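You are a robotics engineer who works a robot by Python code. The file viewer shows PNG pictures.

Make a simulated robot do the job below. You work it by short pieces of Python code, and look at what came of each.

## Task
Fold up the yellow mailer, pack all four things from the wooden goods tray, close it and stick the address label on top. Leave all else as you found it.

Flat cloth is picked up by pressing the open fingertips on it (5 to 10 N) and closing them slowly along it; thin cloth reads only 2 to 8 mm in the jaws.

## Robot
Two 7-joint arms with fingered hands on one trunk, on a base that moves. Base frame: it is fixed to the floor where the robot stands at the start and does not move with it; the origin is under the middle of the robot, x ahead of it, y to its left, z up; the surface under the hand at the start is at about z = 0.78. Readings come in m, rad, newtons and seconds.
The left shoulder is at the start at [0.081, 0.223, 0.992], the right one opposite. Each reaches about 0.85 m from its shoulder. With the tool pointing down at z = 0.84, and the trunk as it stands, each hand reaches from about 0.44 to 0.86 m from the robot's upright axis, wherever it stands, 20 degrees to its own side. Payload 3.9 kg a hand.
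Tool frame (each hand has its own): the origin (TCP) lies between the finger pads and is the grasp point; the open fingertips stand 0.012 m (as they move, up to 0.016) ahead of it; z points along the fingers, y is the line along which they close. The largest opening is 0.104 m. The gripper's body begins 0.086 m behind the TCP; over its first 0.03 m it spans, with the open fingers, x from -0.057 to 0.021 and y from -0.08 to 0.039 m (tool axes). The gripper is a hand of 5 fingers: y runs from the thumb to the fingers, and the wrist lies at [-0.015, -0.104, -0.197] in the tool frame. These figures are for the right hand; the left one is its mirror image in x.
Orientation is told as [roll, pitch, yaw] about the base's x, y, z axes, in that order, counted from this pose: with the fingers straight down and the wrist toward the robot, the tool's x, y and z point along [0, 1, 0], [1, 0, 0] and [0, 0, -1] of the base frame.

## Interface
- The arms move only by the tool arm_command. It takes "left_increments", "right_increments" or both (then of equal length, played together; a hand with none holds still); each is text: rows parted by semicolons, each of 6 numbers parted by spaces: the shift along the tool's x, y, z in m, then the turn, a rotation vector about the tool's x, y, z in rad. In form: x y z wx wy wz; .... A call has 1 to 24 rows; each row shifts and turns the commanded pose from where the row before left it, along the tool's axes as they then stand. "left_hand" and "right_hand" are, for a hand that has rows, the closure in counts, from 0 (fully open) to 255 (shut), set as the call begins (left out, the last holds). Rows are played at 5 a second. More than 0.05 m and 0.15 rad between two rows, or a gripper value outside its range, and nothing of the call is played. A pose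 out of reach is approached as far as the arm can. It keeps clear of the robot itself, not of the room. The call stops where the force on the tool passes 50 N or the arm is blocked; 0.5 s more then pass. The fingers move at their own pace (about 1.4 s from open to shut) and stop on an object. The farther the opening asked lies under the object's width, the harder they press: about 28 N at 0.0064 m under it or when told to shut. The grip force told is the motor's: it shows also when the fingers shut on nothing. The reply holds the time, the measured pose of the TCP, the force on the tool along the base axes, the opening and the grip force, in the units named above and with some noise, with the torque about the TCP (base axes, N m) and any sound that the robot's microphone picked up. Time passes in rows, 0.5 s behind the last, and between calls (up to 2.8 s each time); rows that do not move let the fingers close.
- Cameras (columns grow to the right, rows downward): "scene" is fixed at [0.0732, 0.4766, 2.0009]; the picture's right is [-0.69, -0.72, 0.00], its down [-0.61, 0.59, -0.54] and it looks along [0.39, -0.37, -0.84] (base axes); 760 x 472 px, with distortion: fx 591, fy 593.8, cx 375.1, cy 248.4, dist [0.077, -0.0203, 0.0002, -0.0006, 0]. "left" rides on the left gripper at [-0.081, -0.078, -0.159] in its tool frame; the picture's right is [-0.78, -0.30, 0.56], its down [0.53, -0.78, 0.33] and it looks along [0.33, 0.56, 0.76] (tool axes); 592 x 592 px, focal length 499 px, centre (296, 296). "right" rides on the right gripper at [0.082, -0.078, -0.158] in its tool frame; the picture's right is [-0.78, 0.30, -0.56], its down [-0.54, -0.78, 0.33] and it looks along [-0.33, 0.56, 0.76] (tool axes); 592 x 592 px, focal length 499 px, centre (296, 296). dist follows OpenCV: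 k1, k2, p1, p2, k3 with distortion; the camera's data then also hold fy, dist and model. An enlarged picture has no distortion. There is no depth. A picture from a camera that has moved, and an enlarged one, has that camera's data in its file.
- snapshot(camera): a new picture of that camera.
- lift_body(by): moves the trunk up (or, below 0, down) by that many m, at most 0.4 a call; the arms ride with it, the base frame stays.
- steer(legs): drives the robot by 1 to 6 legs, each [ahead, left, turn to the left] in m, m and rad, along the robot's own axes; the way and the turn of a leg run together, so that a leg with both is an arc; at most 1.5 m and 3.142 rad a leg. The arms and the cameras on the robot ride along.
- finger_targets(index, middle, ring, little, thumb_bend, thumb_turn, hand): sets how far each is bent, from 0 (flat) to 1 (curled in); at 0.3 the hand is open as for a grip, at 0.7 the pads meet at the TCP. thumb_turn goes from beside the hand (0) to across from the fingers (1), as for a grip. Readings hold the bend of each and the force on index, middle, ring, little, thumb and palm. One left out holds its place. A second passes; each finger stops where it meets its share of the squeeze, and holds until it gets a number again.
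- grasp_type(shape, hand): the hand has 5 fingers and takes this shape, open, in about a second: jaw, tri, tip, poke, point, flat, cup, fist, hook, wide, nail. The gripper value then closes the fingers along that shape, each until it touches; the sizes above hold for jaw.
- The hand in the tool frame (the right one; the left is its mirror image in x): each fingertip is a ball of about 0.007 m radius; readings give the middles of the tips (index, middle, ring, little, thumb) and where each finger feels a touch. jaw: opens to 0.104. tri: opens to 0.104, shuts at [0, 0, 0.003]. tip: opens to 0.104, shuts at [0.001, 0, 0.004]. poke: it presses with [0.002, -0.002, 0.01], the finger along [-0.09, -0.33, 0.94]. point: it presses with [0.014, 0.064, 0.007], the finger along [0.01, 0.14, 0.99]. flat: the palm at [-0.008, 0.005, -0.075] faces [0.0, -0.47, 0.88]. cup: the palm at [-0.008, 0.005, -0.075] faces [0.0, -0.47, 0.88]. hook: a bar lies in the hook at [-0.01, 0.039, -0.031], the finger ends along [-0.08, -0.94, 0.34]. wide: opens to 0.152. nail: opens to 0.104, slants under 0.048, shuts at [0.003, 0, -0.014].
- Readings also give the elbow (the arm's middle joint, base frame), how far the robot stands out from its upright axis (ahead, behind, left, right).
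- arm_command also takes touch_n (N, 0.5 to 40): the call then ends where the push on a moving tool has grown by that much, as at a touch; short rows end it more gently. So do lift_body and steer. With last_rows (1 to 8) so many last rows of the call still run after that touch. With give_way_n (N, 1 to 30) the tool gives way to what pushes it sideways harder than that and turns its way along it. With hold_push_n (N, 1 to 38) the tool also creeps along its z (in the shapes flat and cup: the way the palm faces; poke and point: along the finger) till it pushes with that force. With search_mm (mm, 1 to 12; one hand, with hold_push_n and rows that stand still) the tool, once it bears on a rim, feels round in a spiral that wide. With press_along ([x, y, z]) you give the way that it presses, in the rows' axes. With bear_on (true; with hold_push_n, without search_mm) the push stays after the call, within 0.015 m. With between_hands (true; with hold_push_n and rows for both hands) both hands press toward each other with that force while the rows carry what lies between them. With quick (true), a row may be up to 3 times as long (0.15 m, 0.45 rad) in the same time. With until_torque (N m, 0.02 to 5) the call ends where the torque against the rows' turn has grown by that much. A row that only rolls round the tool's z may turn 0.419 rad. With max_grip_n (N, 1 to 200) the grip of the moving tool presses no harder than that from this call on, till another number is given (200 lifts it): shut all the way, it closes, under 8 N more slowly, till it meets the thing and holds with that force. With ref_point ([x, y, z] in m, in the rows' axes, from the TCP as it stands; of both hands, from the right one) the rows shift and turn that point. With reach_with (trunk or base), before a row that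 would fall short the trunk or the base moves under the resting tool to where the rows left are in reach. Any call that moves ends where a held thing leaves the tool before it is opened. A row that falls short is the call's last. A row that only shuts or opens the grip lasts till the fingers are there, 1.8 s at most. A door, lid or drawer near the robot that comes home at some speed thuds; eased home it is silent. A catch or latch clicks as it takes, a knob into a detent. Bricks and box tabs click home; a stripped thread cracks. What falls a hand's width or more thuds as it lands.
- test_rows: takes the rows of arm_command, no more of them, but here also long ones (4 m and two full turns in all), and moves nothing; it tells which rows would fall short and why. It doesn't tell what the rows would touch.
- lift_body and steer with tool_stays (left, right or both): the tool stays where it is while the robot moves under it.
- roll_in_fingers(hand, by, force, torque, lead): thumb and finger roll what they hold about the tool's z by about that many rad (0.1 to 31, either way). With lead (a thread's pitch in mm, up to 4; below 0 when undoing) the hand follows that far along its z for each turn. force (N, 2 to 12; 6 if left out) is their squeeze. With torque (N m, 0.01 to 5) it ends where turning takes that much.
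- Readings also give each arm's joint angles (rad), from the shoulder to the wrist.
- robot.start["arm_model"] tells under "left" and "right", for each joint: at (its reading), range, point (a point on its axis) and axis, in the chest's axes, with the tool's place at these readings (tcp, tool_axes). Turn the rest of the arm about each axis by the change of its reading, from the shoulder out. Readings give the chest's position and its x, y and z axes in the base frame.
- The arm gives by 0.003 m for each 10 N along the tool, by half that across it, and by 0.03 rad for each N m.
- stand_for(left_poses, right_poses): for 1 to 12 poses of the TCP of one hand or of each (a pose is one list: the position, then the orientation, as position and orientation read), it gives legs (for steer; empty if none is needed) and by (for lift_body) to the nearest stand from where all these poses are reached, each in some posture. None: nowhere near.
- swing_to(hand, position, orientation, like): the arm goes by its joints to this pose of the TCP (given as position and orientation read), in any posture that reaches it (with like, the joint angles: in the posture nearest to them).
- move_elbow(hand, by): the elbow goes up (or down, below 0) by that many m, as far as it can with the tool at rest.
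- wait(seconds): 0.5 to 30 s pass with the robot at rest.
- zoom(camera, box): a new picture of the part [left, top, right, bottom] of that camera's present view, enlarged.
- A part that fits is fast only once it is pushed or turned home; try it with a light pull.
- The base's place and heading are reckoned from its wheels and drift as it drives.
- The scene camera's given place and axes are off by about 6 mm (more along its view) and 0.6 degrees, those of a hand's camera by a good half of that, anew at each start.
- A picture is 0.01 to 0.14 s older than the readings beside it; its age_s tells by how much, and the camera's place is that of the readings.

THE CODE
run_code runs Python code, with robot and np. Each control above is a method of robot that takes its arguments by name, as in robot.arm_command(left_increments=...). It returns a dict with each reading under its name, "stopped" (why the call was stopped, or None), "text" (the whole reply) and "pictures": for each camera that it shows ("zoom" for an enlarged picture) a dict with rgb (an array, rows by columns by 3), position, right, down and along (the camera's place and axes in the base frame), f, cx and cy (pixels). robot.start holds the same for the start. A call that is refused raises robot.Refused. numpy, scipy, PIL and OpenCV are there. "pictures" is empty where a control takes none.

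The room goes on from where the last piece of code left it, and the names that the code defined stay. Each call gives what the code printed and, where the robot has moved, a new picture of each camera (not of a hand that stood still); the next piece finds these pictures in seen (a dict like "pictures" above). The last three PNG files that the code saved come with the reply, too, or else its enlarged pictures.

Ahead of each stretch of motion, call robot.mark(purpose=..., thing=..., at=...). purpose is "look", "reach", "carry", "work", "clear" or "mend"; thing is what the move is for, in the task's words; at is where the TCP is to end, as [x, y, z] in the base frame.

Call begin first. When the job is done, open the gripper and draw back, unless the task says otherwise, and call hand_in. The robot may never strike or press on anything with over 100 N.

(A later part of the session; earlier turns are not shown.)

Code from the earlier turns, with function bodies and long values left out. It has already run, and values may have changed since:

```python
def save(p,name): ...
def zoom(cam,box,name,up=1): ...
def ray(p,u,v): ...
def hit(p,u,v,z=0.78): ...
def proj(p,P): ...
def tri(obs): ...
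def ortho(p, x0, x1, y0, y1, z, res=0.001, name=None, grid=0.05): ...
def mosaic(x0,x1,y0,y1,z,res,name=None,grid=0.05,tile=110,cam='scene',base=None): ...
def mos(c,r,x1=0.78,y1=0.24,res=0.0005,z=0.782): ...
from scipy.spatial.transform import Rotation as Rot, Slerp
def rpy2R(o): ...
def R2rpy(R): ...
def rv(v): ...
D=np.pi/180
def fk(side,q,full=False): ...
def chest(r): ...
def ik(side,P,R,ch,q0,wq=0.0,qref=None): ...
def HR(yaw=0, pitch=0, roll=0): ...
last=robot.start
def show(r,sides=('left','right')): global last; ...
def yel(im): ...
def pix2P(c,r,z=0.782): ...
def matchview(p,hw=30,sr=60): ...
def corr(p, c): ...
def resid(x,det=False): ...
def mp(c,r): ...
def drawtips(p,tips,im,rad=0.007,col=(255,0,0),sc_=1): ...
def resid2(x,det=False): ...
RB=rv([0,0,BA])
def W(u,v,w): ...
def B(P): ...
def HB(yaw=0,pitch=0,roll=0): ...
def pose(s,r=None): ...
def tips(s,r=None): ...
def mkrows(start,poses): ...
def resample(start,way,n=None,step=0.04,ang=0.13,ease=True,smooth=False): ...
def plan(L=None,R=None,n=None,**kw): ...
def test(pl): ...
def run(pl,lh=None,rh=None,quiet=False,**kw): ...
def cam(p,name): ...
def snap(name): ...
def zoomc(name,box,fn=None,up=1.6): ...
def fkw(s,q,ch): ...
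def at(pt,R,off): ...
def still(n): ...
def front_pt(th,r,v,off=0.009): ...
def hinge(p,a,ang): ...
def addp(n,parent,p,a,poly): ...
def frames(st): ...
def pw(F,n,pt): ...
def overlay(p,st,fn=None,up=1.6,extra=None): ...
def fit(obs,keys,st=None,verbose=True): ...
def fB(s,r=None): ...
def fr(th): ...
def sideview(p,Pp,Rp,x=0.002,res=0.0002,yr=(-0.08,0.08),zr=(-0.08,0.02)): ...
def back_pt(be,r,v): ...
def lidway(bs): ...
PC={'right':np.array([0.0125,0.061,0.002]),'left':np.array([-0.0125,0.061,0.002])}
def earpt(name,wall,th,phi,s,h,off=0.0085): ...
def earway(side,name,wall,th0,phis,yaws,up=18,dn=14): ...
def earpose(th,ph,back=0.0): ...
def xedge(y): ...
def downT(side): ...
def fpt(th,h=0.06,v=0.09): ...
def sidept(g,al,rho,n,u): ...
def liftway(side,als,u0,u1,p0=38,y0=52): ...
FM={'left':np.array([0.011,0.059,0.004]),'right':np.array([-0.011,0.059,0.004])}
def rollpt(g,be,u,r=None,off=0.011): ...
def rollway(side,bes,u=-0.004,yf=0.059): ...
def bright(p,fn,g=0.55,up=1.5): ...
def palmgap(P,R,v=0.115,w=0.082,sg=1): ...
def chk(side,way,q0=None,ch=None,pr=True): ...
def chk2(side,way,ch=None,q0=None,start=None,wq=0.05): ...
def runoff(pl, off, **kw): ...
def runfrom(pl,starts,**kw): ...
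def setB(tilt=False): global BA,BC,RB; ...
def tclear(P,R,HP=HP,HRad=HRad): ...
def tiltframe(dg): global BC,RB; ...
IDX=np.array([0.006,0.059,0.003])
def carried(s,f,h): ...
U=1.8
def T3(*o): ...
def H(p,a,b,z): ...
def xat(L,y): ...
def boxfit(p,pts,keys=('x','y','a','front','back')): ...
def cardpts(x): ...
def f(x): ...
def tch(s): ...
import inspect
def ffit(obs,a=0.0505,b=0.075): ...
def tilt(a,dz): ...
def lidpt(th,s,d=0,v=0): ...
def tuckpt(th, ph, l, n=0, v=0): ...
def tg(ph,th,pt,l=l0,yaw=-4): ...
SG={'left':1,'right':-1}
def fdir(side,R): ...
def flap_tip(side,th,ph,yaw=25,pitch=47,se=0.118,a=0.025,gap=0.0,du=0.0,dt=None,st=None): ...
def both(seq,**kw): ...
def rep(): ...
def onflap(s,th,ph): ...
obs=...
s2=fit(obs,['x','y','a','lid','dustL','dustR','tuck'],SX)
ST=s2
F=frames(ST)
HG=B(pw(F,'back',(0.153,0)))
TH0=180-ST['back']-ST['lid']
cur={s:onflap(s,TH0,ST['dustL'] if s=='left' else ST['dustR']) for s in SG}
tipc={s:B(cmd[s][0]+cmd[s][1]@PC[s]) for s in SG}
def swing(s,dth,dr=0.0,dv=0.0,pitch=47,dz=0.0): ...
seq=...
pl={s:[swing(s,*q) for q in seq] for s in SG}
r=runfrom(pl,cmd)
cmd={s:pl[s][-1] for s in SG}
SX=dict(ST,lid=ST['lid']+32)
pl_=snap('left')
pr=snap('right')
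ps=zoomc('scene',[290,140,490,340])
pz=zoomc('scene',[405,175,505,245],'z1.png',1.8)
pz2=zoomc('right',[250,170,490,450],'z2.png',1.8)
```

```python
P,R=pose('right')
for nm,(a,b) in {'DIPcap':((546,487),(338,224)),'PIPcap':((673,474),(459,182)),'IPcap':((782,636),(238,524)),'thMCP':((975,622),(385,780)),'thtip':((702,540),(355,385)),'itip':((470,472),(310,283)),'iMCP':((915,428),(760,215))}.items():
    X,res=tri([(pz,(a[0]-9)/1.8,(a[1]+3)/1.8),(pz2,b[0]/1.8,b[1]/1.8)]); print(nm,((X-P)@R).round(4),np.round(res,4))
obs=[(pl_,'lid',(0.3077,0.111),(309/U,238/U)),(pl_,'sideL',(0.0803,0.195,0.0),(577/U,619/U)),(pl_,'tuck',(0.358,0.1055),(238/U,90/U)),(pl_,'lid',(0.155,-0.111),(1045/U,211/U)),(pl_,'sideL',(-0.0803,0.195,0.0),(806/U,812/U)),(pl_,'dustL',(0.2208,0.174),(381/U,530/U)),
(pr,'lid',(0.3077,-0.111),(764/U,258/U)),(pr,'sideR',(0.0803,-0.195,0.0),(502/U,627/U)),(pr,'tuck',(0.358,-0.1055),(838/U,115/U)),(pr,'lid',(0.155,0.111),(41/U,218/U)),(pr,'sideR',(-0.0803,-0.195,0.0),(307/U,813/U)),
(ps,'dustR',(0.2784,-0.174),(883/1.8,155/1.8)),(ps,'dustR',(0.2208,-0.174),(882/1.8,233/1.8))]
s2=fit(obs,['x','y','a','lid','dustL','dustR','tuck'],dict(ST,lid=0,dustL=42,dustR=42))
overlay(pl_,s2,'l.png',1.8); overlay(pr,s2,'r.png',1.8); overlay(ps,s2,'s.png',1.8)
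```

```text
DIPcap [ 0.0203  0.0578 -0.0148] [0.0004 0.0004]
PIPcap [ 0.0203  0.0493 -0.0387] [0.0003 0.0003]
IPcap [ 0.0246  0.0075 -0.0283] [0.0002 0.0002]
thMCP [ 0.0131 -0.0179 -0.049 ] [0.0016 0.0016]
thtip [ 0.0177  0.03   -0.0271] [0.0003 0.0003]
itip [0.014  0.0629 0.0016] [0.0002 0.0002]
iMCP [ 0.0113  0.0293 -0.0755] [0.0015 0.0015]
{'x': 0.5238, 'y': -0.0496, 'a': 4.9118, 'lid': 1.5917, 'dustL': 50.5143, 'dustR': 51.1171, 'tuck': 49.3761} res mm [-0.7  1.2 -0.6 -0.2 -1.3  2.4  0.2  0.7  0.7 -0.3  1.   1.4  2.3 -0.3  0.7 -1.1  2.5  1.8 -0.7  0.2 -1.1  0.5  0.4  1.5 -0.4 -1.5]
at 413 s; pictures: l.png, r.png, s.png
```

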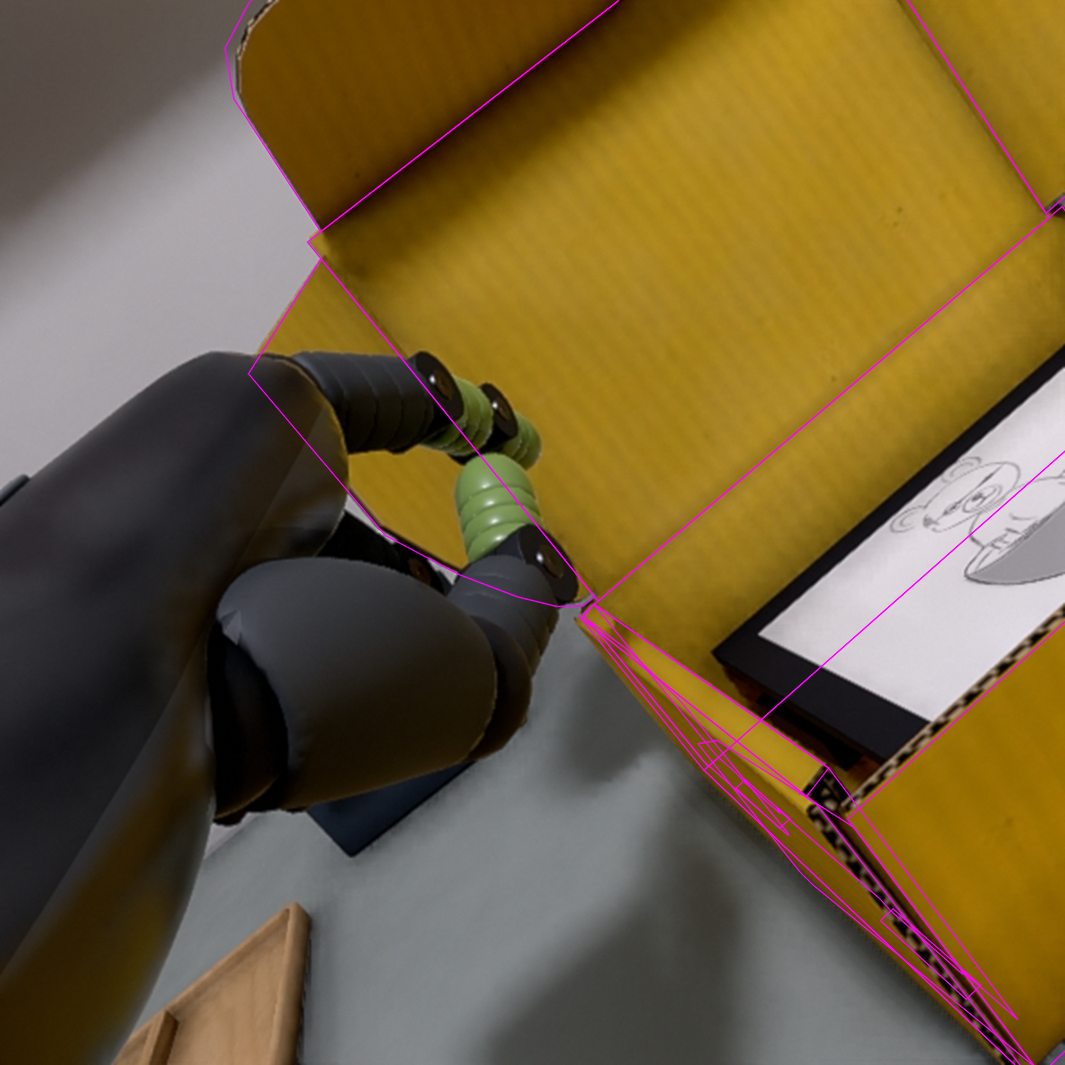

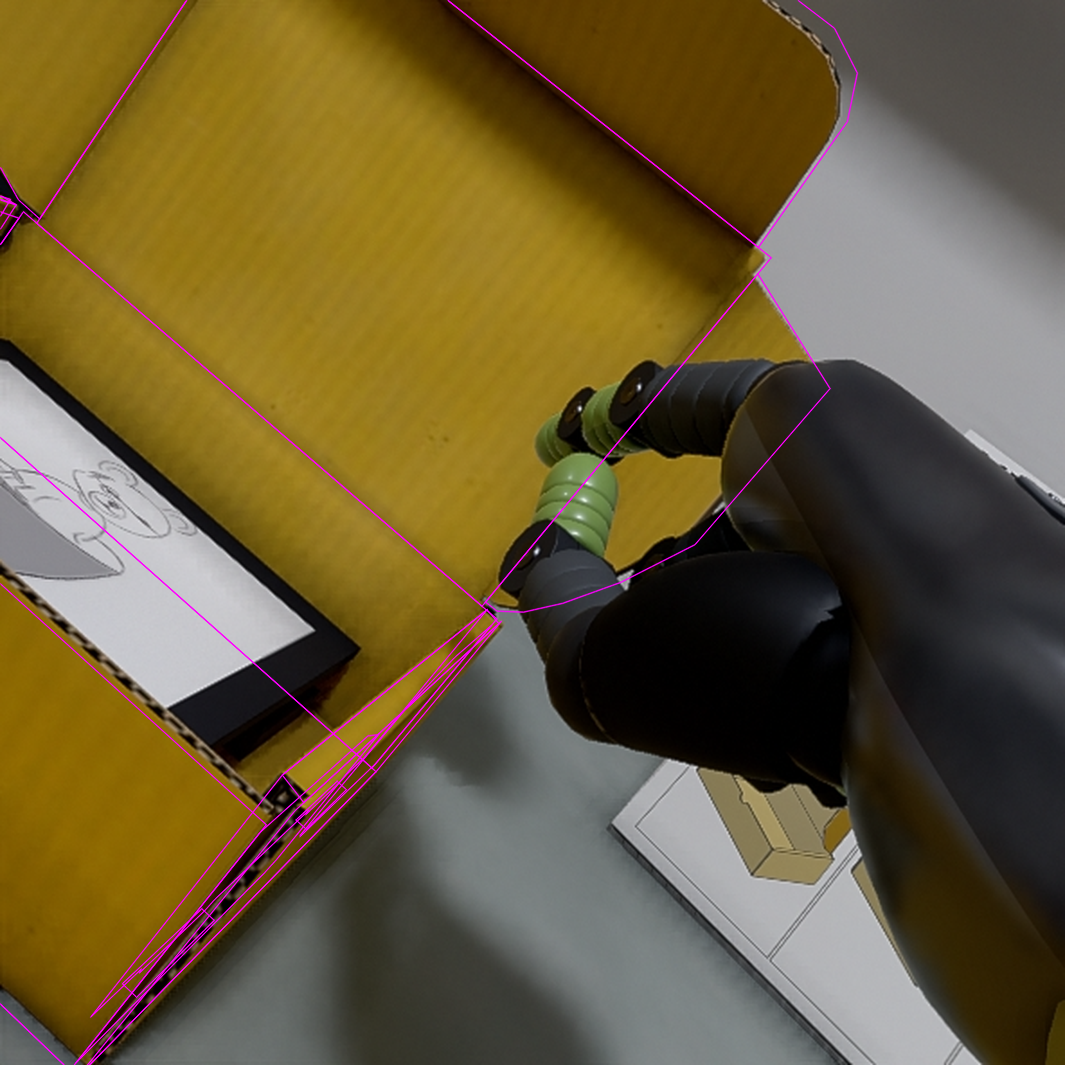

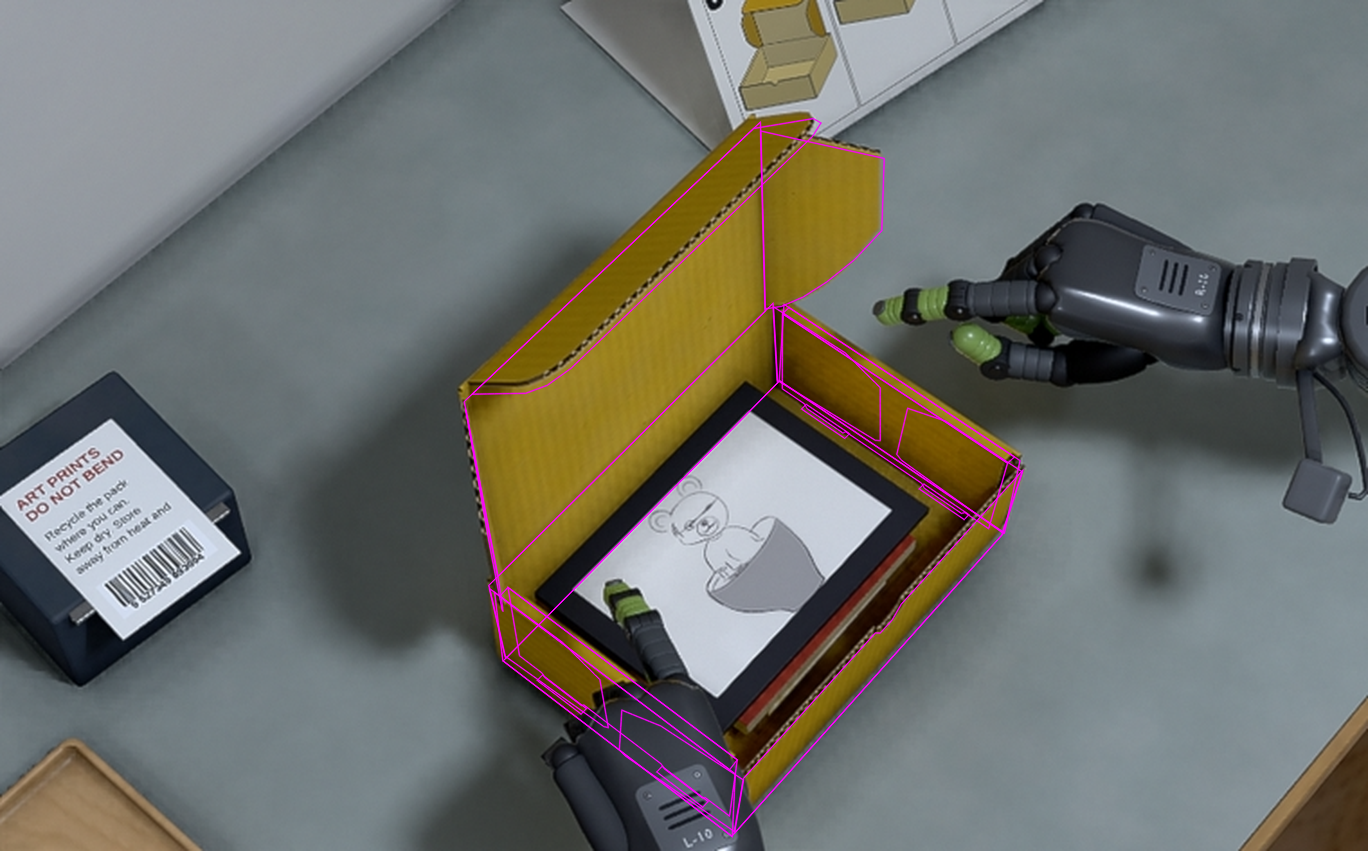

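```python
ST=s2; setB(); F=frames(ST); HG=B(pw(F,'back',(0.153,0))); TH0=180-ST['back']-ST['lid']
HP={'tip':((0.014,0.063,0.0003),0.007),'dip':((0.0125,0.0578,-0.0148),0.0078),'pip':((0.012,0.0493,-0.0387),0.0085),'mcp':((0.011,0.029,-0.0755),0.012),
    'tt':((0.0175,0.0303,-0.027),0.0085),'ip':((0.0155,0.0075,-0.030),0.0095),'tm':((0.013,-0.018,-0.049),0.011),'tb':((0.003,-0.035,-0.095),0.018),'wr':((-0.015,-0.104,-0.197),0.045),'cam':((0.082,-0.078,-0.158),0.025)}
def hp(side,k): p=np.array(HP[k][0]); return p*np.array([-SG[side],1,1])
def Rm(side,m,eps):
    g=SG[side]; m=np.array(m,float)*[-g,1,1]; m/=np.linalg.norm(m); f=hp(side,'tip')-hp(side,'pip'); f=f-(f@m)*m; f/=np.linalg.norm(f)
    A=np.stack([m,f,np.cross(m,f)],1); mb=np.array([0,-g,0.]); fb=np.array([np.cos(eps*D),0,-np.sin(eps*D)]); Bm=np.stack([mb,fb,np.cross(mb,fb)],1)
    return Bm@A.T   # in B frame
def lidco(P,th,g):
    rel=P-HG; return np.stack([rel@np.array([-np.cos(th*D),0,np.sin(th*D)]),rel@np.array([-np.sin(th*D),0,-np.cos(th*D)]),P[...,1]*g],-1)  # s,d,v
def chain(side,Rb,tip,ks,n=12):
    out=[];rad=[]
    for a,b in zip(ks[:-1],ks[1:]):
        for t in np.linspace(0,1,n): out.append(tip+Rb@((1-t)*hp(side,a)+t*hp(side,b)-hp(side,'tip'))); rad.append((1-t)*HP[a][1]+t*HP[b][1])
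    return np.array(out),np.array(rad)
def flapclear(c,rad,ph):
    # distance of spheres from the flap's outer face (crease at v=0.111,d=0)
    x=(c[:,2]-0.111)*np.cos(ph*D)+c[:,1]*np.sin(ph*D); y=(c[:,2]-0.111)*np.sin(ph*D)-c[:,1]*np.cos(ph*D)
    depth=np.interp(c[:,0],[0.002,0.025,0.068,0.1254,0.148,0.16],[0,0.034,0.063,0.063,0,0])
    dx=np.maximum(np.maximum(x-depth,-x),0); dist=np.where(dx>0,np.hypot(dx,np.maximum(y,0)),y)-rad
    i=dist.argmin(); return dist[i],i,x[i]
from scipy.optimize import brentq
def hook(side,th,ph,eps,m,s_c=0.105,dtip=None):
    g=SG[side]; Rb=Rm(side,m,eps)
    def mk(d,v,s): return lidpt(th,s,d,g*v)
    d,s=-0.015,s_c-0.007
    for it in range(8):
        if dtip is not None: d=dtip
        def f1(v):
            P,rd=chain(side,Rb,mk(d,v,s),['tt','ip','tm']); return flapclear(lidco(P,th,g),rd,ph)[0]
        vs=np.arange(0.20,0.08,-0.002); k=next(i for i,x in enumerate(vs) if f1(x)<0); v=brentq(f1,vs[k],vs[k-1])
        if dtip is not None: a=0; break
        def f2(dd,full=False):
            P,rd=chain(side,Rb,mk(dd,v,s),['tip','dip','pip'],30); c=lidco(P,th,g)
            dist=np.hypot(np.minimum(c[:,1]+0.0015,0),np.maximum(c[:,2]-0.111,0))-rd; i=dist.argmin()
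            return (c[i],np.linalg.norm(P[i]-P[0])) if full else dist[i]
        ds=np.arange(-0.045,0.01,0.001); k=next(i for i,x in enumerate(ds) if f2(x)<0); d=0.5*d+0.5*brentq(f2,ds[k-1],ds[k]); c,a=f2(d,True); s+=s_c-c[0]
    tip=mk(d,v,s); P,rd=chain(side,Rb,tip,['tt','ip','tm']); c=lidco(P,th,g); _,i,x=flapclear(c,rd,ph)
    return dict(tip=tip,R=Rb,sdv=(s,d,v),a=a,ti=i,tx=x,ts=c[i,0],pts={k:tip+Rb@(hp(side,k)-hp(side,'tip')) for k in HP})
for m in ((0.88,-0.225,0.42),(0.87,-0.2,0.45),(0.85,-0.24,0.47),(0.80,-0.3,0.53)):
    print(m)
    for th,eps in ((93,32),(75,25),(58,19),(40,12)):
        h=hook('right',th,98,eps,m); print('  ',th,np.round(h['sdv'],4),'a %.4f'%h['a'],'thumb i',h['ti'],'d %.3f s %.3f'%(h['tx'],h['ts']),'ip',h['pts']['ip'].round(3),'tm',h['pts']['tm'].round(3),'wr',h['pts']['wr'].round(3),'cam',h['pts']['cam'].round(3))
```

```text
(0.88, -0.225, 0.42)
   93 [ 0.1014 -0.0112  0.1144] a 0.0083 thumb i 11 d 0.051 s 0.093 ip [ 0.04  -0.113  0.17 ] tm [ 0.008 -0.118  0.17 ] wr [-0.143 -0.185  0.22 ] cam [-0.105 -0.089  0.251]
   75 [ 0.1002 -0.0106  0.1143] a 0.0083 thumb i 11 d 0.052 s 0.104 ip [ 0.009 -0.113  0.161] tm [-0.023 -0.118  0.157] wr [-0.179 -0.185  0.189] cam [-0.145 -0.089  0.224]
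   58 [ 0.0999 -0.0094  0.1145] a 0.0072 thumb i 0 d 0.028 s 0.119 ip [-0.019 -0.113  0.145] tm [-0.05  -0.118  0.137] wr [-0.209 -0.185  0.153] cam [-0.178 -0.089  0.191]
   40 [ 0.1015 -0.0079  0.1149] a 0.0044 thumb i 0 d 0.025 s 0.127 ip [-0.044 -0.114  0.119] tm [-0.073 -0.118  0.108] wr [-0.233 -0.186  0.104] cam [-0.207 -0.09   0.146]
(0.87, -0.2, 0.45)
   93 [ 0.1003 -0.0137  0.1128] a 0.0111 thumb i 0 d 0.028 s 0.103 ip [ 0.042 -0.114  0.168] tm [ 0.011 -0.12   0.168] wr [-0.138 -0.193  0.217] cam [-0.103 -0.097  0.249]
   75 [ 0.099  -0.0126  0.1129] a 0.0105 thumb i 0 d 0.028 s 0.110 ip [ 0.011 -0.114  0.16 ] tm [-0.02  -0.12   0.156] wr [-0.174 -0.193  0.187] cam [-0.143 -0.097  0.223]
   58 [ 0.0985 -0.0111  0.113 ] a 0.0094 thumb i 0 d 0.026 s 0.117 ip [-0.017 -0.114  0.144] tm [-0.047 -0.12   0.137] wr [-0.203 -0.194  0.151] cam [-0.177 -0.097  0.191]
   40 [ 0.0993 -0.0094  0.1134] a 0.0072 thumb i 0 d 0.024 s 0.125 ip [-0.041 -0.115  0.119] tm [-0.07  -0.12   0.108] wr [-0.227 -0.194  0.103] cam [-0.206 -0.097  0.145]
(0.85, -0.24, 0.47)
   93 [ 0.1013 -0.0117  0.1138] a 0.0088 thumb i 11 d 0.050 s 0.094 ip [ 0.04  -0.113  0.171] tm [ 0.009 -0.118  0.171] wr [-0.141 -0.191  0.22 ] cam [-0.103 -0.097  0.256]
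   75 [ 0.1    -0.0111  0.1136] a 0.0088 thumb i 11 d 0.051 s 0.105 ip [ 0.009 -0.113  0.162] tm [-0.022 -0.118  0.158] wr [-0.177 -0.191  0.189] cam [-0.144 -0.096  0.229]
   58 [ 0.0997 -0.0099  0.1138] a 0.0077 thumb i 11 d 0.050 s 0.116 ip [-0.019 -0.113  0.146] tm [-0.049 -0.118  0.139] wr [-0.206 -0.191  0.153] cam [-0.178 -0.097  0.196]
   40 [ 0.1011 -0.0085  0.1142] a 0.0050 thumb i 11 d 0.047 s 0.129 ip [-0.044 -0.114  0.12 ] tm [-0.073 -0.119  0.11 ] wr [-0.231 -0.191  0.105] cam [-0.208 -0.097  0.151]
(0.8, -0.3, 0.53)
   93 [ 0.1027 -0.0092  0.1148] a 0.0055 thumb i 11 d 0.053 s 0.098 ip [ 0.038 -0.113  0.175] tm [ 0.006 -0.117  0.176] wr [-0.143 -0.192  0.225] cam [-0.102 -0.102  0.267]
   75 [ 0.1023 -0.0088  0.1148] a 0.0050 thumb i 11 d 0.053 s 0.110 ip [ 0.006 -0.113  0.166] tm [-0.026 -0.117  0.163] wr [-0.179 -0.192  0.193] cam [-0.144 -0.102  0.241]
   58 [ 0.1024 -0.0079  0.115 ] a 0.0039 thumb i 11 d 0.051 s 0.122 ip [-0.023 -0.113  0.15 ] tm [-0.054 -0.118  0.144] wr [-0.209 -0.192  0.157] cam [-0.179 -0.102  0.208]
   40 [ 0.1033 -0.0072  0.1152] a 0.0022 thumb i 8 d 0.041 s 0.133 ip [-0.047 -0.113  0.123] tm [-0.077 -0.118  0.113] wr [-0.234 -0.192  0.108] cam [-0.21  -0.102  0.162]
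at 413 s; pictures: none, as the robot has not moved
```

```python
MM=(0.87,-0.2,0.45)
def hpose(side,h,gap=0.0,ds=0.0,dd=0.0,th=None):
    tip=h['tip']+np.array([0,SG[side]*gap,0])
    if th is not None: tip=tip+ds*np.array([-np.cos(th*D),0,np.sin(th*D)])+dd*np.array([-np.sin(th*D),0,-np.cos(th*D)])
    return at(tip,RB@h['R'],hp(side,'tip'))
app={};fold={};sw={}
for s in SG:
    hs={ph:hook(s,TH0,ph,32,MM,s_c=0.108,dtip=-0.0145-0.063*(1-np.sin(min(ph,90)*D))) for ph in (50,58,66,74,82,90)}
    hs[98]=hook(s,TH0,98,32,MM,s_c=0.106)
    if s=='left':
        for ph,h in hs.items(): print(ph,np.round(h['sdv'],4),h['ti'],round(h['tx'],4),round(h['ts'],4))
    h0=hs[50]; P1,R1=hpose(s,h0,gap=0.008); Pc,Rc=pose(s); sl=Slerp([0,1],Rot.from_matrix([Rc,R1]))
    g=SG[s]
    app[s]=[at((0.012,g*0.160,0.158),sl(0.4).as_matrix(),hp(s,'tip')),at((0.05,g*0.180,0.170),sl(0.75).as_matrix(),hp(s,'tip')),(P1,R1)]
    fold[s]=[hpose(s,hs[ph]) for ph in hs]
    sw[s]=[hpose(s,hook(s,th,98,e,MM,s_c=0.104)) for th,e in ((75,25),(58,19),(40,12))]
    print(s,(Rot.from_matrix(Rc.T@R1).magnitude()/D).round(1),B(P1+R1@hp(s,'tip')))
pl=plan(L=app['left'],R=app['right'],smooth=True,step=0.03,ang=0.1)
for s in SG:
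    out=[]
    for P,R in pl[s]:
        tip=B(P+R@hp(s,'tip')); Rb=RB.T@R; mn=[]
        for ks in (['tip','dip','pip','mcp'],['tt','ip','tm']):
            Q,rd=chain(s,Rb,tip,ks); c=lidco(Q,TH0,SG[s]); e=np.array([0.063*np.sin(50*D),0.111+0.063*np.cos(50*D)])
            mn.append((np.hypot(c[:,1]-e[0],c[:,2]-e[1])-rd).min())
        out.append(np.r_[tip,mn])
    print(np.array(out).round(3))
r=robot.test_rows(left_increments=mkrows(pose('left'),app['left']+fold['left']+sw['left']),right_increments=mkrows(pose('right'),app['right']+fold['right']+sw['right'])); print(r['text'])
for s in SG: print(chk2(s,[app[s][-1],fold[s][-1]]+sw[s]).round(2))
```

```text
50 [ 0.101  -0.0292  0.1579] 17 0.069 0.0909
58 [ 0.101  -0.0241  0.1508] 17 0.0678 0.0909
66 [ 0.101  -0.0199  0.143 ] 17 0.0665 0.0909
74 [ 0.101  -0.0169  0.1347] 17 0.0651 0.0909
82 [ 0.101  -0.0151  0.1261] 16 0.0608 0.0911
90 [ 0.101  -0.0145  0.1193] 11 0.0481 0.0919
98 [ 0.1014 -0.0138  0.1128] 0 0.0279 0.1037
Traceback (most recent call last):
  File "code247", line 17, in <module>
    print(s,(Rot.from_matrix(Rc.T@R1).magnitude()/D).round(1),B(P1+R1@hp(s,'tip')))
            ^^^^^^^^^^^^^^^^^^^^^^^^^^^^^^^^^^^^^^^^^^^^^^
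AttributeError: 'float' object has no attribute 'round'
at 413 s; pictures: none, as the robot has not moved
```

```python
HS={}
for s in SG:
    hs={ph:hook(s,TH0,ph,32,MM,s_c=0.108,dtip=-0.0145-0.063*(1-np.sin(min(ph,90)*D))) for ph in (50,58,66,74,82,90)}
    hs[98]=hook(s,TH0,98,32,MM,s_c=0.106); HS[s]=hs
    h0=hs[50]; P1,R1=hpose(s,h0,gap=0.006); Pc,Rc=pose(s); sl=Slerp([0,1],Rot.from_matrix([Rc,R1]))
    g=SG[s]
    app[s]=[at((0.012,g*0.158,0.158),sl(0.4).as_matrix(),hp(s,'tip')),at((0.055,g*0.177,0.170),sl(0.75).as_matrix(),hp(s,'tip')),(P1,R1)]
    fold[s]=[hpose(s,hs[ph]) for ph in hs]
    sw[s]=[hpose(s,hook(s,th,98,e,MM,s_c=0.104)) for th,e in ((75,25),(58,19),(40,12))]
    print(s,round(Rot.from_matrix(Rc.T@R1).magnitude()/D,1),B(P1+R1@hp(s,'tip')))
pl=plan(L=app['left'],R=app['right'],smooth=True,step=0.03,ang=0.1)
for s in SG:
    out=[]
    for P,R in pl[s]:
        tip=B(P+R@hp(s,'tip')); Rb=RB.T@R; mn=[]
        for ks in (['tip','dip','pip','mcp'],['tt','ip','tm']):
            Q,rd=chain(s,Rb,tip,ks); c=lidco(Q,TH0,SG[s]); e=np.array([0.063*np.sin(50*D),0.111+0.063*np.cos(50*D)])
            mn.append((np.hypot(c[:,1]-e[0],c[:,2]-e[1])-rd).min())
        out.append(np.r_[tip,mn])
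    print(np.array(out).round(3))
r=robot.test_rows(left_increments=mkrows(pose('left'),app['left']+fold['left']+sw['left']),right_increments=mkrows(pose('right'),app['right']+fold['right']+sw['right'])); print(r['text'])
for s in SG: print(chk2(s,[app[s][-1],fold[s][-1]]+sw[s]).round(2))
```

```text
left 34.5 [0.1216 0.1639 0.1733]
right 34.4 [ 0.1216 -0.1639  0.1733]
[[0.005 0.122 0.149 0.041 0.071]
 [0.008 0.138 0.152 0.031 0.067]
 [0.011 0.153 0.156 0.025 0.066]
 [0.017 0.164 0.161 0.022 0.062]
 [0.037 0.173 0.167 0.015 0.048]
 [0.06  0.177 0.171 0.023 0.032]
 [0.084 0.175 0.173 0.031 0.019]
 [0.108 0.168 0.173 0.032 0.01 ]
 [0.122 0.164 0.173 0.031 0.006]]
[[ 0.006 -0.117  0.15   0.043  0.071]
 [ 0.007 -0.137  0.153  0.031  0.068]
 [ 0.01  -0.154  0.156  0.026  0.066]
 [ 0.018 -0.163  0.161  0.021  0.061]
 [ 0.038 -0.171  0.167  0.014  0.046]
 [ 0.06  -0.178  0.171  0.024  0.032]
 [ 0.084 -0.176  0.173  0.032  0.02 ]
 [ 0.108 -0.169  0.173  0.032  0.01 ]
 [ 0.122 -0.164  0.173  0.031  0.006]]
every row is in reach
left fingertips at the last pose, as now bent (base frame): [[0.53, 0.063, 0.923], [0.448, 0.09, 0.889], [0.444, 0.104, 0.883], [0.443, 0.116, 0.879], [0.49, 0.063, 0.914]]
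right fingertips at the last pose, as now bent (base frame): [[0.55, -0.161, 0.923], [0.473, -0.201, 0.888], [0.472, -0.216, 0.882], [0.473, -0.228, 0.879], [0.51, -0.167, 0.914]]
[[ 0.    0.74  3.    0.43  0.18  0.37  0.86  0.93  0.4  -0.68  1.77  0.11 -1.    1.19]
 [ 0.    0.69  1.    0.43  0.19  0.33  0.85  0.94  0.28 -0.73  1.77 -0.   -1.08  1.23]
 [ 0.    0.63  3.    0.4   0.16  0.33  0.82  0.79  0.28 -0.72  1.89 -0.2  -1.01  1.25]
 [ 0.    0.57  3.    0.39  0.12  0.32  0.79  0.63  0.26 -0.69  1.95 -0.39 -0.89  1.26]
 [ 0.    0.57  3.    0.39  0.07  0.31  0.76  0.46  0.23 -0.65  1.95 -0.66 -0.69  1.35]]
[[ 0.    0.11  4.    0.46  0.19 -0.44  1.13  2.1   0.9  -2.36  1.62  2.75  0.33 -0.31]
 [ 0.    0.    4.    0.44  0.2  -0.42  1.16  2.18  0.79 -2.45  1.75  2.86  0.49 -0.32]
 [ 0.    0.03  4.    0.41  0.17 -0.47  1.06  1.74  1.03 -1.92  1.87  2.83  0.57 -0.72]
 [ 0.    0.25  4.    0.39  0.14 -0.48  1.01  1.37  1.1  -1.58  1.94  2.61  0.6  -0.76]
 [ 0.    0.57  3.    0.39  0.11 -0.48  0.95  0.97  1.08 -1.25  1.94  2.27  0.62 -0.66]]
at 413 s; pictures: scene
```

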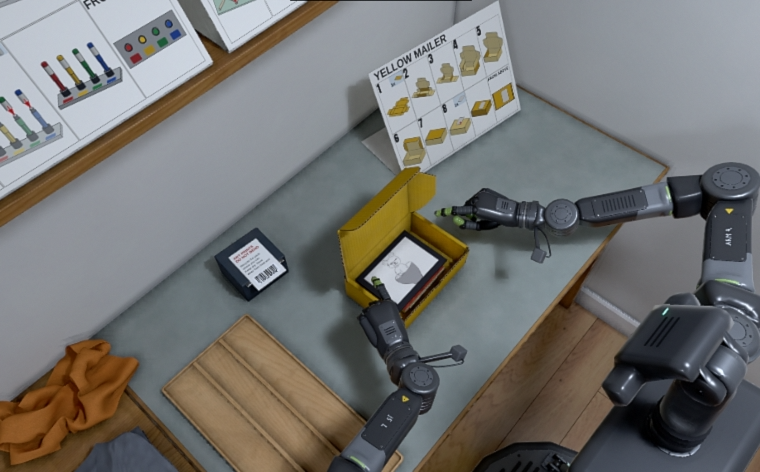

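```python
ch=chest(last)
rng=np.random.default_rng(0)
for nm,(P,R) in (('pre',app['right'][-1]),('fold',fold['right'][-1]),('75',sw['right'][0]),('40',sw['right'][2])):
    sols=[]
    for q3 in np.linspace(-2.5,-0.3,9):
        for q5,q6,q7 in ((2.5,0.5,-1),(1.5,-0.3,0),(0,-0.6,1.5)):
            q,err,marg,pts=ik('right',P,R,ch,np.array([1.5,1.0,q3,1.8,q5,q6,q7]),0.05)
            if err<0.002: sols.append(np.r_[pts[3][2],q])
    sols=np.array(sols); sols=sols[np.argsort(sols[:,0])]
    print(nm); print(sols[sols[:,6]>0].round(2))
```

```text
pre
[[ 1.13  2.08  0.91 -2.33  1.62  2.79  0.32 -0.37]
 [ 1.13  2.09  0.91 -2.33  1.62  2.78  0.32 -0.36]
 [ 1.13  2.09  0.9  -2.33  1.62  2.78  0.32 -0.35]
 [ 1.13  2.09  0.9  -2.34  1.62  2.78  0.32 -0.35]
 [ 1.13  2.09  0.9  -2.34  1.62  2.77  0.32 -0.35]
 [ 1.13  2.09  0.9  -2.34  1.62  2.77  0.32 -0.34]
 [ 1.13  2.09  0.9  -2.34  1.62  2.77  0.32 -0.34]
 [ 1.13  2.09  0.9  -2.34  1.62  2.77  0.32 -0.34]
 [ 1.13  2.1   0.9  -2.34  1.62  2.77  0.32 -0.34]
 [ 1.14  2.14  0.87 -2.42  1.62  2.69  0.34 -0.22]]
fold
[[ 1.16  2.18  0.79 -2.45  1.75  2.86  0.49 -0.32]
 [ 1.16  2.18  0.79 -2.45  1.75  2.86  0.49 -0.32]
 [ 1.16  2.18  0.79 -2.45  1.75  2.86  0.49 -0.32]
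 [ 1.16  2.18  0.79 -2.45  1.75  2.86  0.49 -0.32]
 [ 1.16  2.18  0.79 -2.45  1.75  2.86  0.49 -0.32]
 [ 1.16  2.18  0.79 -2.45  1.75  2.86  0.49 -0.32]
 [ 1.16  2.18  0.79 -2.45  1.75  2.86  0.49 -0.32]
 [ 1.16  2.18  0.79 -2.45  1.75  2.86  0.49 -0.32]
 [ 1.16  2.18  0.79 -2.45  1.75  2.86  0.49 -0.32]]
75
[[ 1.05  1.69  1.04 -1.85  1.87  2.86  0.56 -0.78]
 [ 1.05  1.69  1.04 -1.85  1.87  2.86  0.56 -0.78]
 [ 1.05  1.69  1.04 -1.85  1.87  2.86  0.56 -0.78]
 [ 1.05  1.69  1.04 -1.85  1.87  2.86  0.56 -0.78]
 [ 1.05  1.69  1.04 -1.85  1.87  2.86  0.56 -0.78]
 [ 1.05  1.69  1.04 -1.85  1.87  2.86  0.56 -0.78]
 [ 1.05  1.69  1.04 -1.85  1.87  2.86  0.56 -0.78]
 [ 1.05  1.7   1.04 -1.87  1.87  2.86  0.56 -0.77]
 [ 1.06  1.73  1.03 -1.9   1.87  2.84  0.56 -0.74]]
40
[[ 0.92  0.74  1.03 -0.96  1.94  2.33  0.52 -0.83]
 [ 0.93  0.8   1.05 -1.04  1.94  2.31  0.55 -0.78]
 [ 0.94  0.87  1.06 -1.13  1.94  2.29  0.58 -0.73]
 [ 0.95  0.92  1.08 -1.2   1.94  2.28  0.6  -0.69]
 [ 0.95  0.97  1.08 -1.26  1.94  2.27  0.62 -0.66]
 [ 0.96  1.01  1.09 -1.31  1.94  2.26  0.64 -0.64]
 [ 0.96  1.06  1.1  -1.37  1.94  2.26  0.65 -0.61]
 [ 0.97  1.1   1.1  -1.42  1.94  2.25  0.67 -0.59]
 [ 0.98  1.16  1.1  -1.5   1.94  2.25  0.69 -0.56]
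 [ 0.98  1.2   1.1  -1.54  1.94  2.25  0.71 -0.55]]
at 413 s; pictures: none, as the robot has not moved
```

```python
for e0,e1 in ((32,12),(26,12),(20,10),(15,10)):
    way=[hpose('right',hook('right',TH0,50,e0,MM,s_c=0.108,dtip=-0.029),gap=0.006)]+[hpose('right',hook('right',th,98,e,MM,s_c=0.106)) for th,e in ((TH0,e0),(75,e0+(e1-e0)*0.35),(58,e0+(e1-e0)*0.7),(40,e1))]
    print(e0); print(chk2('right',way,wq=0.0).round(2))
for th,eps in ((93,20),(75,17),(58,13),(40,10)):
    h=hook('right',th,98,eps,MM,s_c=0.108); print('  ',th,np.round(h['sdv'],4),'a %.4f'%h['a'],'thumb i',h['ti'],'d %.3f s %.3f'%(h['tx'],h['ts']),'ip',lidco(h['pts']['ip'],th,-1).round(3),'tm',h['pts']['tm'].round(3),'wr',h['pts']['wr'].round(3))
```

```text
32
[[ 0.    0.    4.    0.46  0.19 -0.45  1.12  2.04  0.93 -2.26  1.62  2.86  0.31 -0.48]
 [ 0.    0.    4.    0.44  0.2  -0.42  1.16  2.18  0.79 -2.46  1.75  2.86  0.49 -0.32]
 [ 0.    0.16  2.    0.41  0.19 -0.44  1.13  2.1   0.9  -2.4   1.87  2.67  0.66 -0.31]
 [ 0.    0.19  2.    0.39  0.18 -0.46  1.1   1.97  0.95 -2.37  1.94  2.46  0.83 -0.28]
 [ 0.    0.19  2.    0.39  0.18 -0.46  1.07  1.84  0.97 -2.37  1.95  2.27  1.   -0.23]]
26
[[ 0.    0.    4.    0.46  0.17 -0.46  1.05  1.66  1.02 -1.78  1.62  2.86  0.32 -0.77]
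 [ 0.    0.    4.    0.44  0.19 -0.45  1.07  1.81  0.94 -1.98  1.74  2.86  0.51 -0.67]
 [ 0.    0.19  4.    0.41  0.17 -0.47  1.05  1.71  1.02 -1.92  1.86  2.67  0.6  -0.6 ]
 [ 0.    0.41  4.    0.39  0.16 -0.47  1.03  1.58  1.07 -1.88  1.92  2.45  0.7  -0.52]
 [ 0.    0.56  3.    0.39  0.15 -0.48  1.02  1.47  1.09 -1.88  1.95  2.24  0.81 -0.43]]
20
[[ 0.    0.29  4.    0.47  0.17 -0.46  1.01  1.44  1.01 -1.55  1.59  2.58  0.33 -0.65]
 [ 0.    0.16  4.    0.44  0.18 -0.45  1.02  1.5   0.97 -1.64  1.72  2.71  0.5  -0.75]
 [ 0.    0.31  4.    0.42  0.16 -0.47  1.01  1.41  1.03 -1.59  1.83  2.55  0.58 -0.68]
 [ 0.    0.5   4.    0.4   0.15 -0.48  0.99  1.3   1.07 -1.56  1.89  2.37  0.65 -0.6 ]
 [ 0.    0.59  3.    0.39  0.13 -0.48  0.98  1.19  1.09 -1.55  1.93  2.18  0.73 -0.5 ]]
15
[[ 0.    0.56  4.    0.48  0.17 -0.46  0.98  1.29  0.98 -1.4   1.56  2.3   0.35 -0.49]
 [ 0.    0.37  4.    0.45  0.18 -0.45  0.99  1.36  0.95 -1.51  1.68  2.49  0.51 -0.66]
 [ 0.    0.44  4.    0.42  0.16 -0.46  0.99  1.31  1.01 -1.5   1.8   2.42  0.58 -0.64]
 [ 0.    0.55  4.    0.4   0.14 -0.47  0.98  1.23  1.06 -1.49  1.88  2.31  0.64 -0.59]
 [ 0.    0.59  3.    0.39  0.13 -0.48  0.97  1.14  1.09 -1.49  1.93  2.18  0.72 -0.52]]
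   93 [ 0.1052 -0.0142  0.113 ] a 0.0111 thumb i 11 d 0.044 s 0.084 ip [0.084 0.045 0.114] tm [ 0.015 -0.12   0.153] wr [-0.141 -0.194  0.171]
   75 [ 0.1028 -0.0135  0.1128] a 0.0111 thumb i 0 d 0.028 s 0.108 ip [0.097 0.05  0.114] tm [-0.017 -0.12   0.147] wr [-0.174 -0.193  0.156]
   58 [ 0.1014 -0.012   0.1129] a 0.0105 thumb i 0 d 0.027 s 0.116 ip [0.11  0.051 0.114] tm [-0.045 -0.12   0.13 ] wr [-0.202 -0.194  0.129]
   40 [ 0.102  -0.0097  0.1133] a 0.0077 thumb i 0 d 0.024 s 0.126 ip [0.127 0.048 0.115] tm [-0.071 -0.12   0.107] wr [-0.228 -0.194  0.096]
at 413 s; pictures: none, as the robot has not moved
```

```python
E0,E1,SC=18,10,0.111
for s in SG:
    hs={ph:hook(s,TH0,ph,E0,MM,s_c=0.115,dtip=-0.0148-0.063*(1-np.sin(min(ph,90)*D))) for ph in (50,58,66,74,82,90)}
    hs[98]=hook(s,TH0,98,E0,MM,s_c=SC); HS[s]=hs
    if s=='left':
        for ph,h in hs.items(): print(ph,np.round(h['sdv'],4),h['ti'],round(h['tx'],4),round(h['ts'],4))
    h0=hs[50]; P1,R1=hpose(s,h0,gap=0.006); Pc,Rc=pose(s); sl=Slerp([0,1],Rot.from_matrix([Rc,R1])); g=SG[s]
    app[s]=[at((0.012,g*0.158,0.162),sl(0.4).as_matrix(),hp(s,'tip')),at((0.055,g*0.177,0.176),sl(0.75).as_matrix(),hp(s,'tip')),(P1,R1)]
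pl=plan(L=app['left'],R=app['right'],smooth=True,step=0.03,ang=0.08)
robot.mark(purpose='mend',thing='dust flaps of the yellow mailer',at=[float(x) for x in app['left'][-1][0]])
r=run(pl); rep(); cmd={s:pl[s][-1] for s in SG}
pl_=snap('left'); overlay(pl_,ST,'l.png',1.8)
pr=snap('right'); overlay(pr,ST,'r.png',1.8)
ps=zoomc('scene',[290,140,490,340]); overlay(ps,ST,'s.png',1.8)
```

```text
50 [ 0.108  -0.0295  0.1571] 19 0.0695 0.0778
58 [ 0.108  -0.0244  0.15  ] 19 0.0683 0.0778
66 [ 0.108  -0.0202  0.1423] 19 0.067 0.0778
74 [ 0.108  -0.0172  0.134 ] 19 0.0656 0.0778
82 [ 0.108  -0.0154  0.1255] 18 0.0614 0.0787
90 [ 0.108  -0.0148  0.1193] 11 0.0437 0.084
98 [ 0.1086 -0.014   0.1131] 11 0.0436 0.0846
  >> left joints allow a turn about the tool's z of : [0.873, -3.142]
  >> right joints allow a turn about the tool's z of : [0.175, 0.0]
left t=415.3 P [0.5901 0.1177 0.9099] rpy [-38.7 -43.9  21.1] F [0.5, 0.3, -0.4] w 0.0 ff [0.1, 0.0, 0.1, 0.1, 0.1, 0.1]
right t=415.3 P [ 0.6199 -0.2044  0.9087] rpy [ 38.2 -43.5 -10.6] F [0.7, 0.8, -0.1] w 0.0 ff [0.0, 0.0, 0.0, 0.0, 0.0, 0.0]
   left B [0.0803 0.161  0.1309] err mm [-0.5 -1.9  0.2] deg 0.3 q [ 1.56  0.64 -1.74  1.74 -0.31 -0.96  2.31] elbow [0.2272, 0.4345, 1.0223]
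   right B [ 0.0825 -0.1624  0.1297] err mm [ 1.4  0.5 -1. ] deg 0.4 q [ 1.43  1.01 -1.54  1.59  2.48  0.34 -0.56] elbow [0.1667, -0.4605, 1.0134]
left tipB [0.1205 0.1609 0.1801] F [ 0.5  0.3 -0.4] ff [0.1, 0.0, 0.1, 0.1, 0.1, 0.1] None [-0.0143, 0.0619, 0.0003]
right tipB [ 0.124  -0.1621  0.1794] F [ 0.8  0.7 -0.1] ff [0.0, 0.0, 0.0, 0.0, 0.0, 0.0] None [0.0143, 0.0632, 0.0004]
at 415 s; pictures: scene, right, left, l.png, r.png, s.png
```

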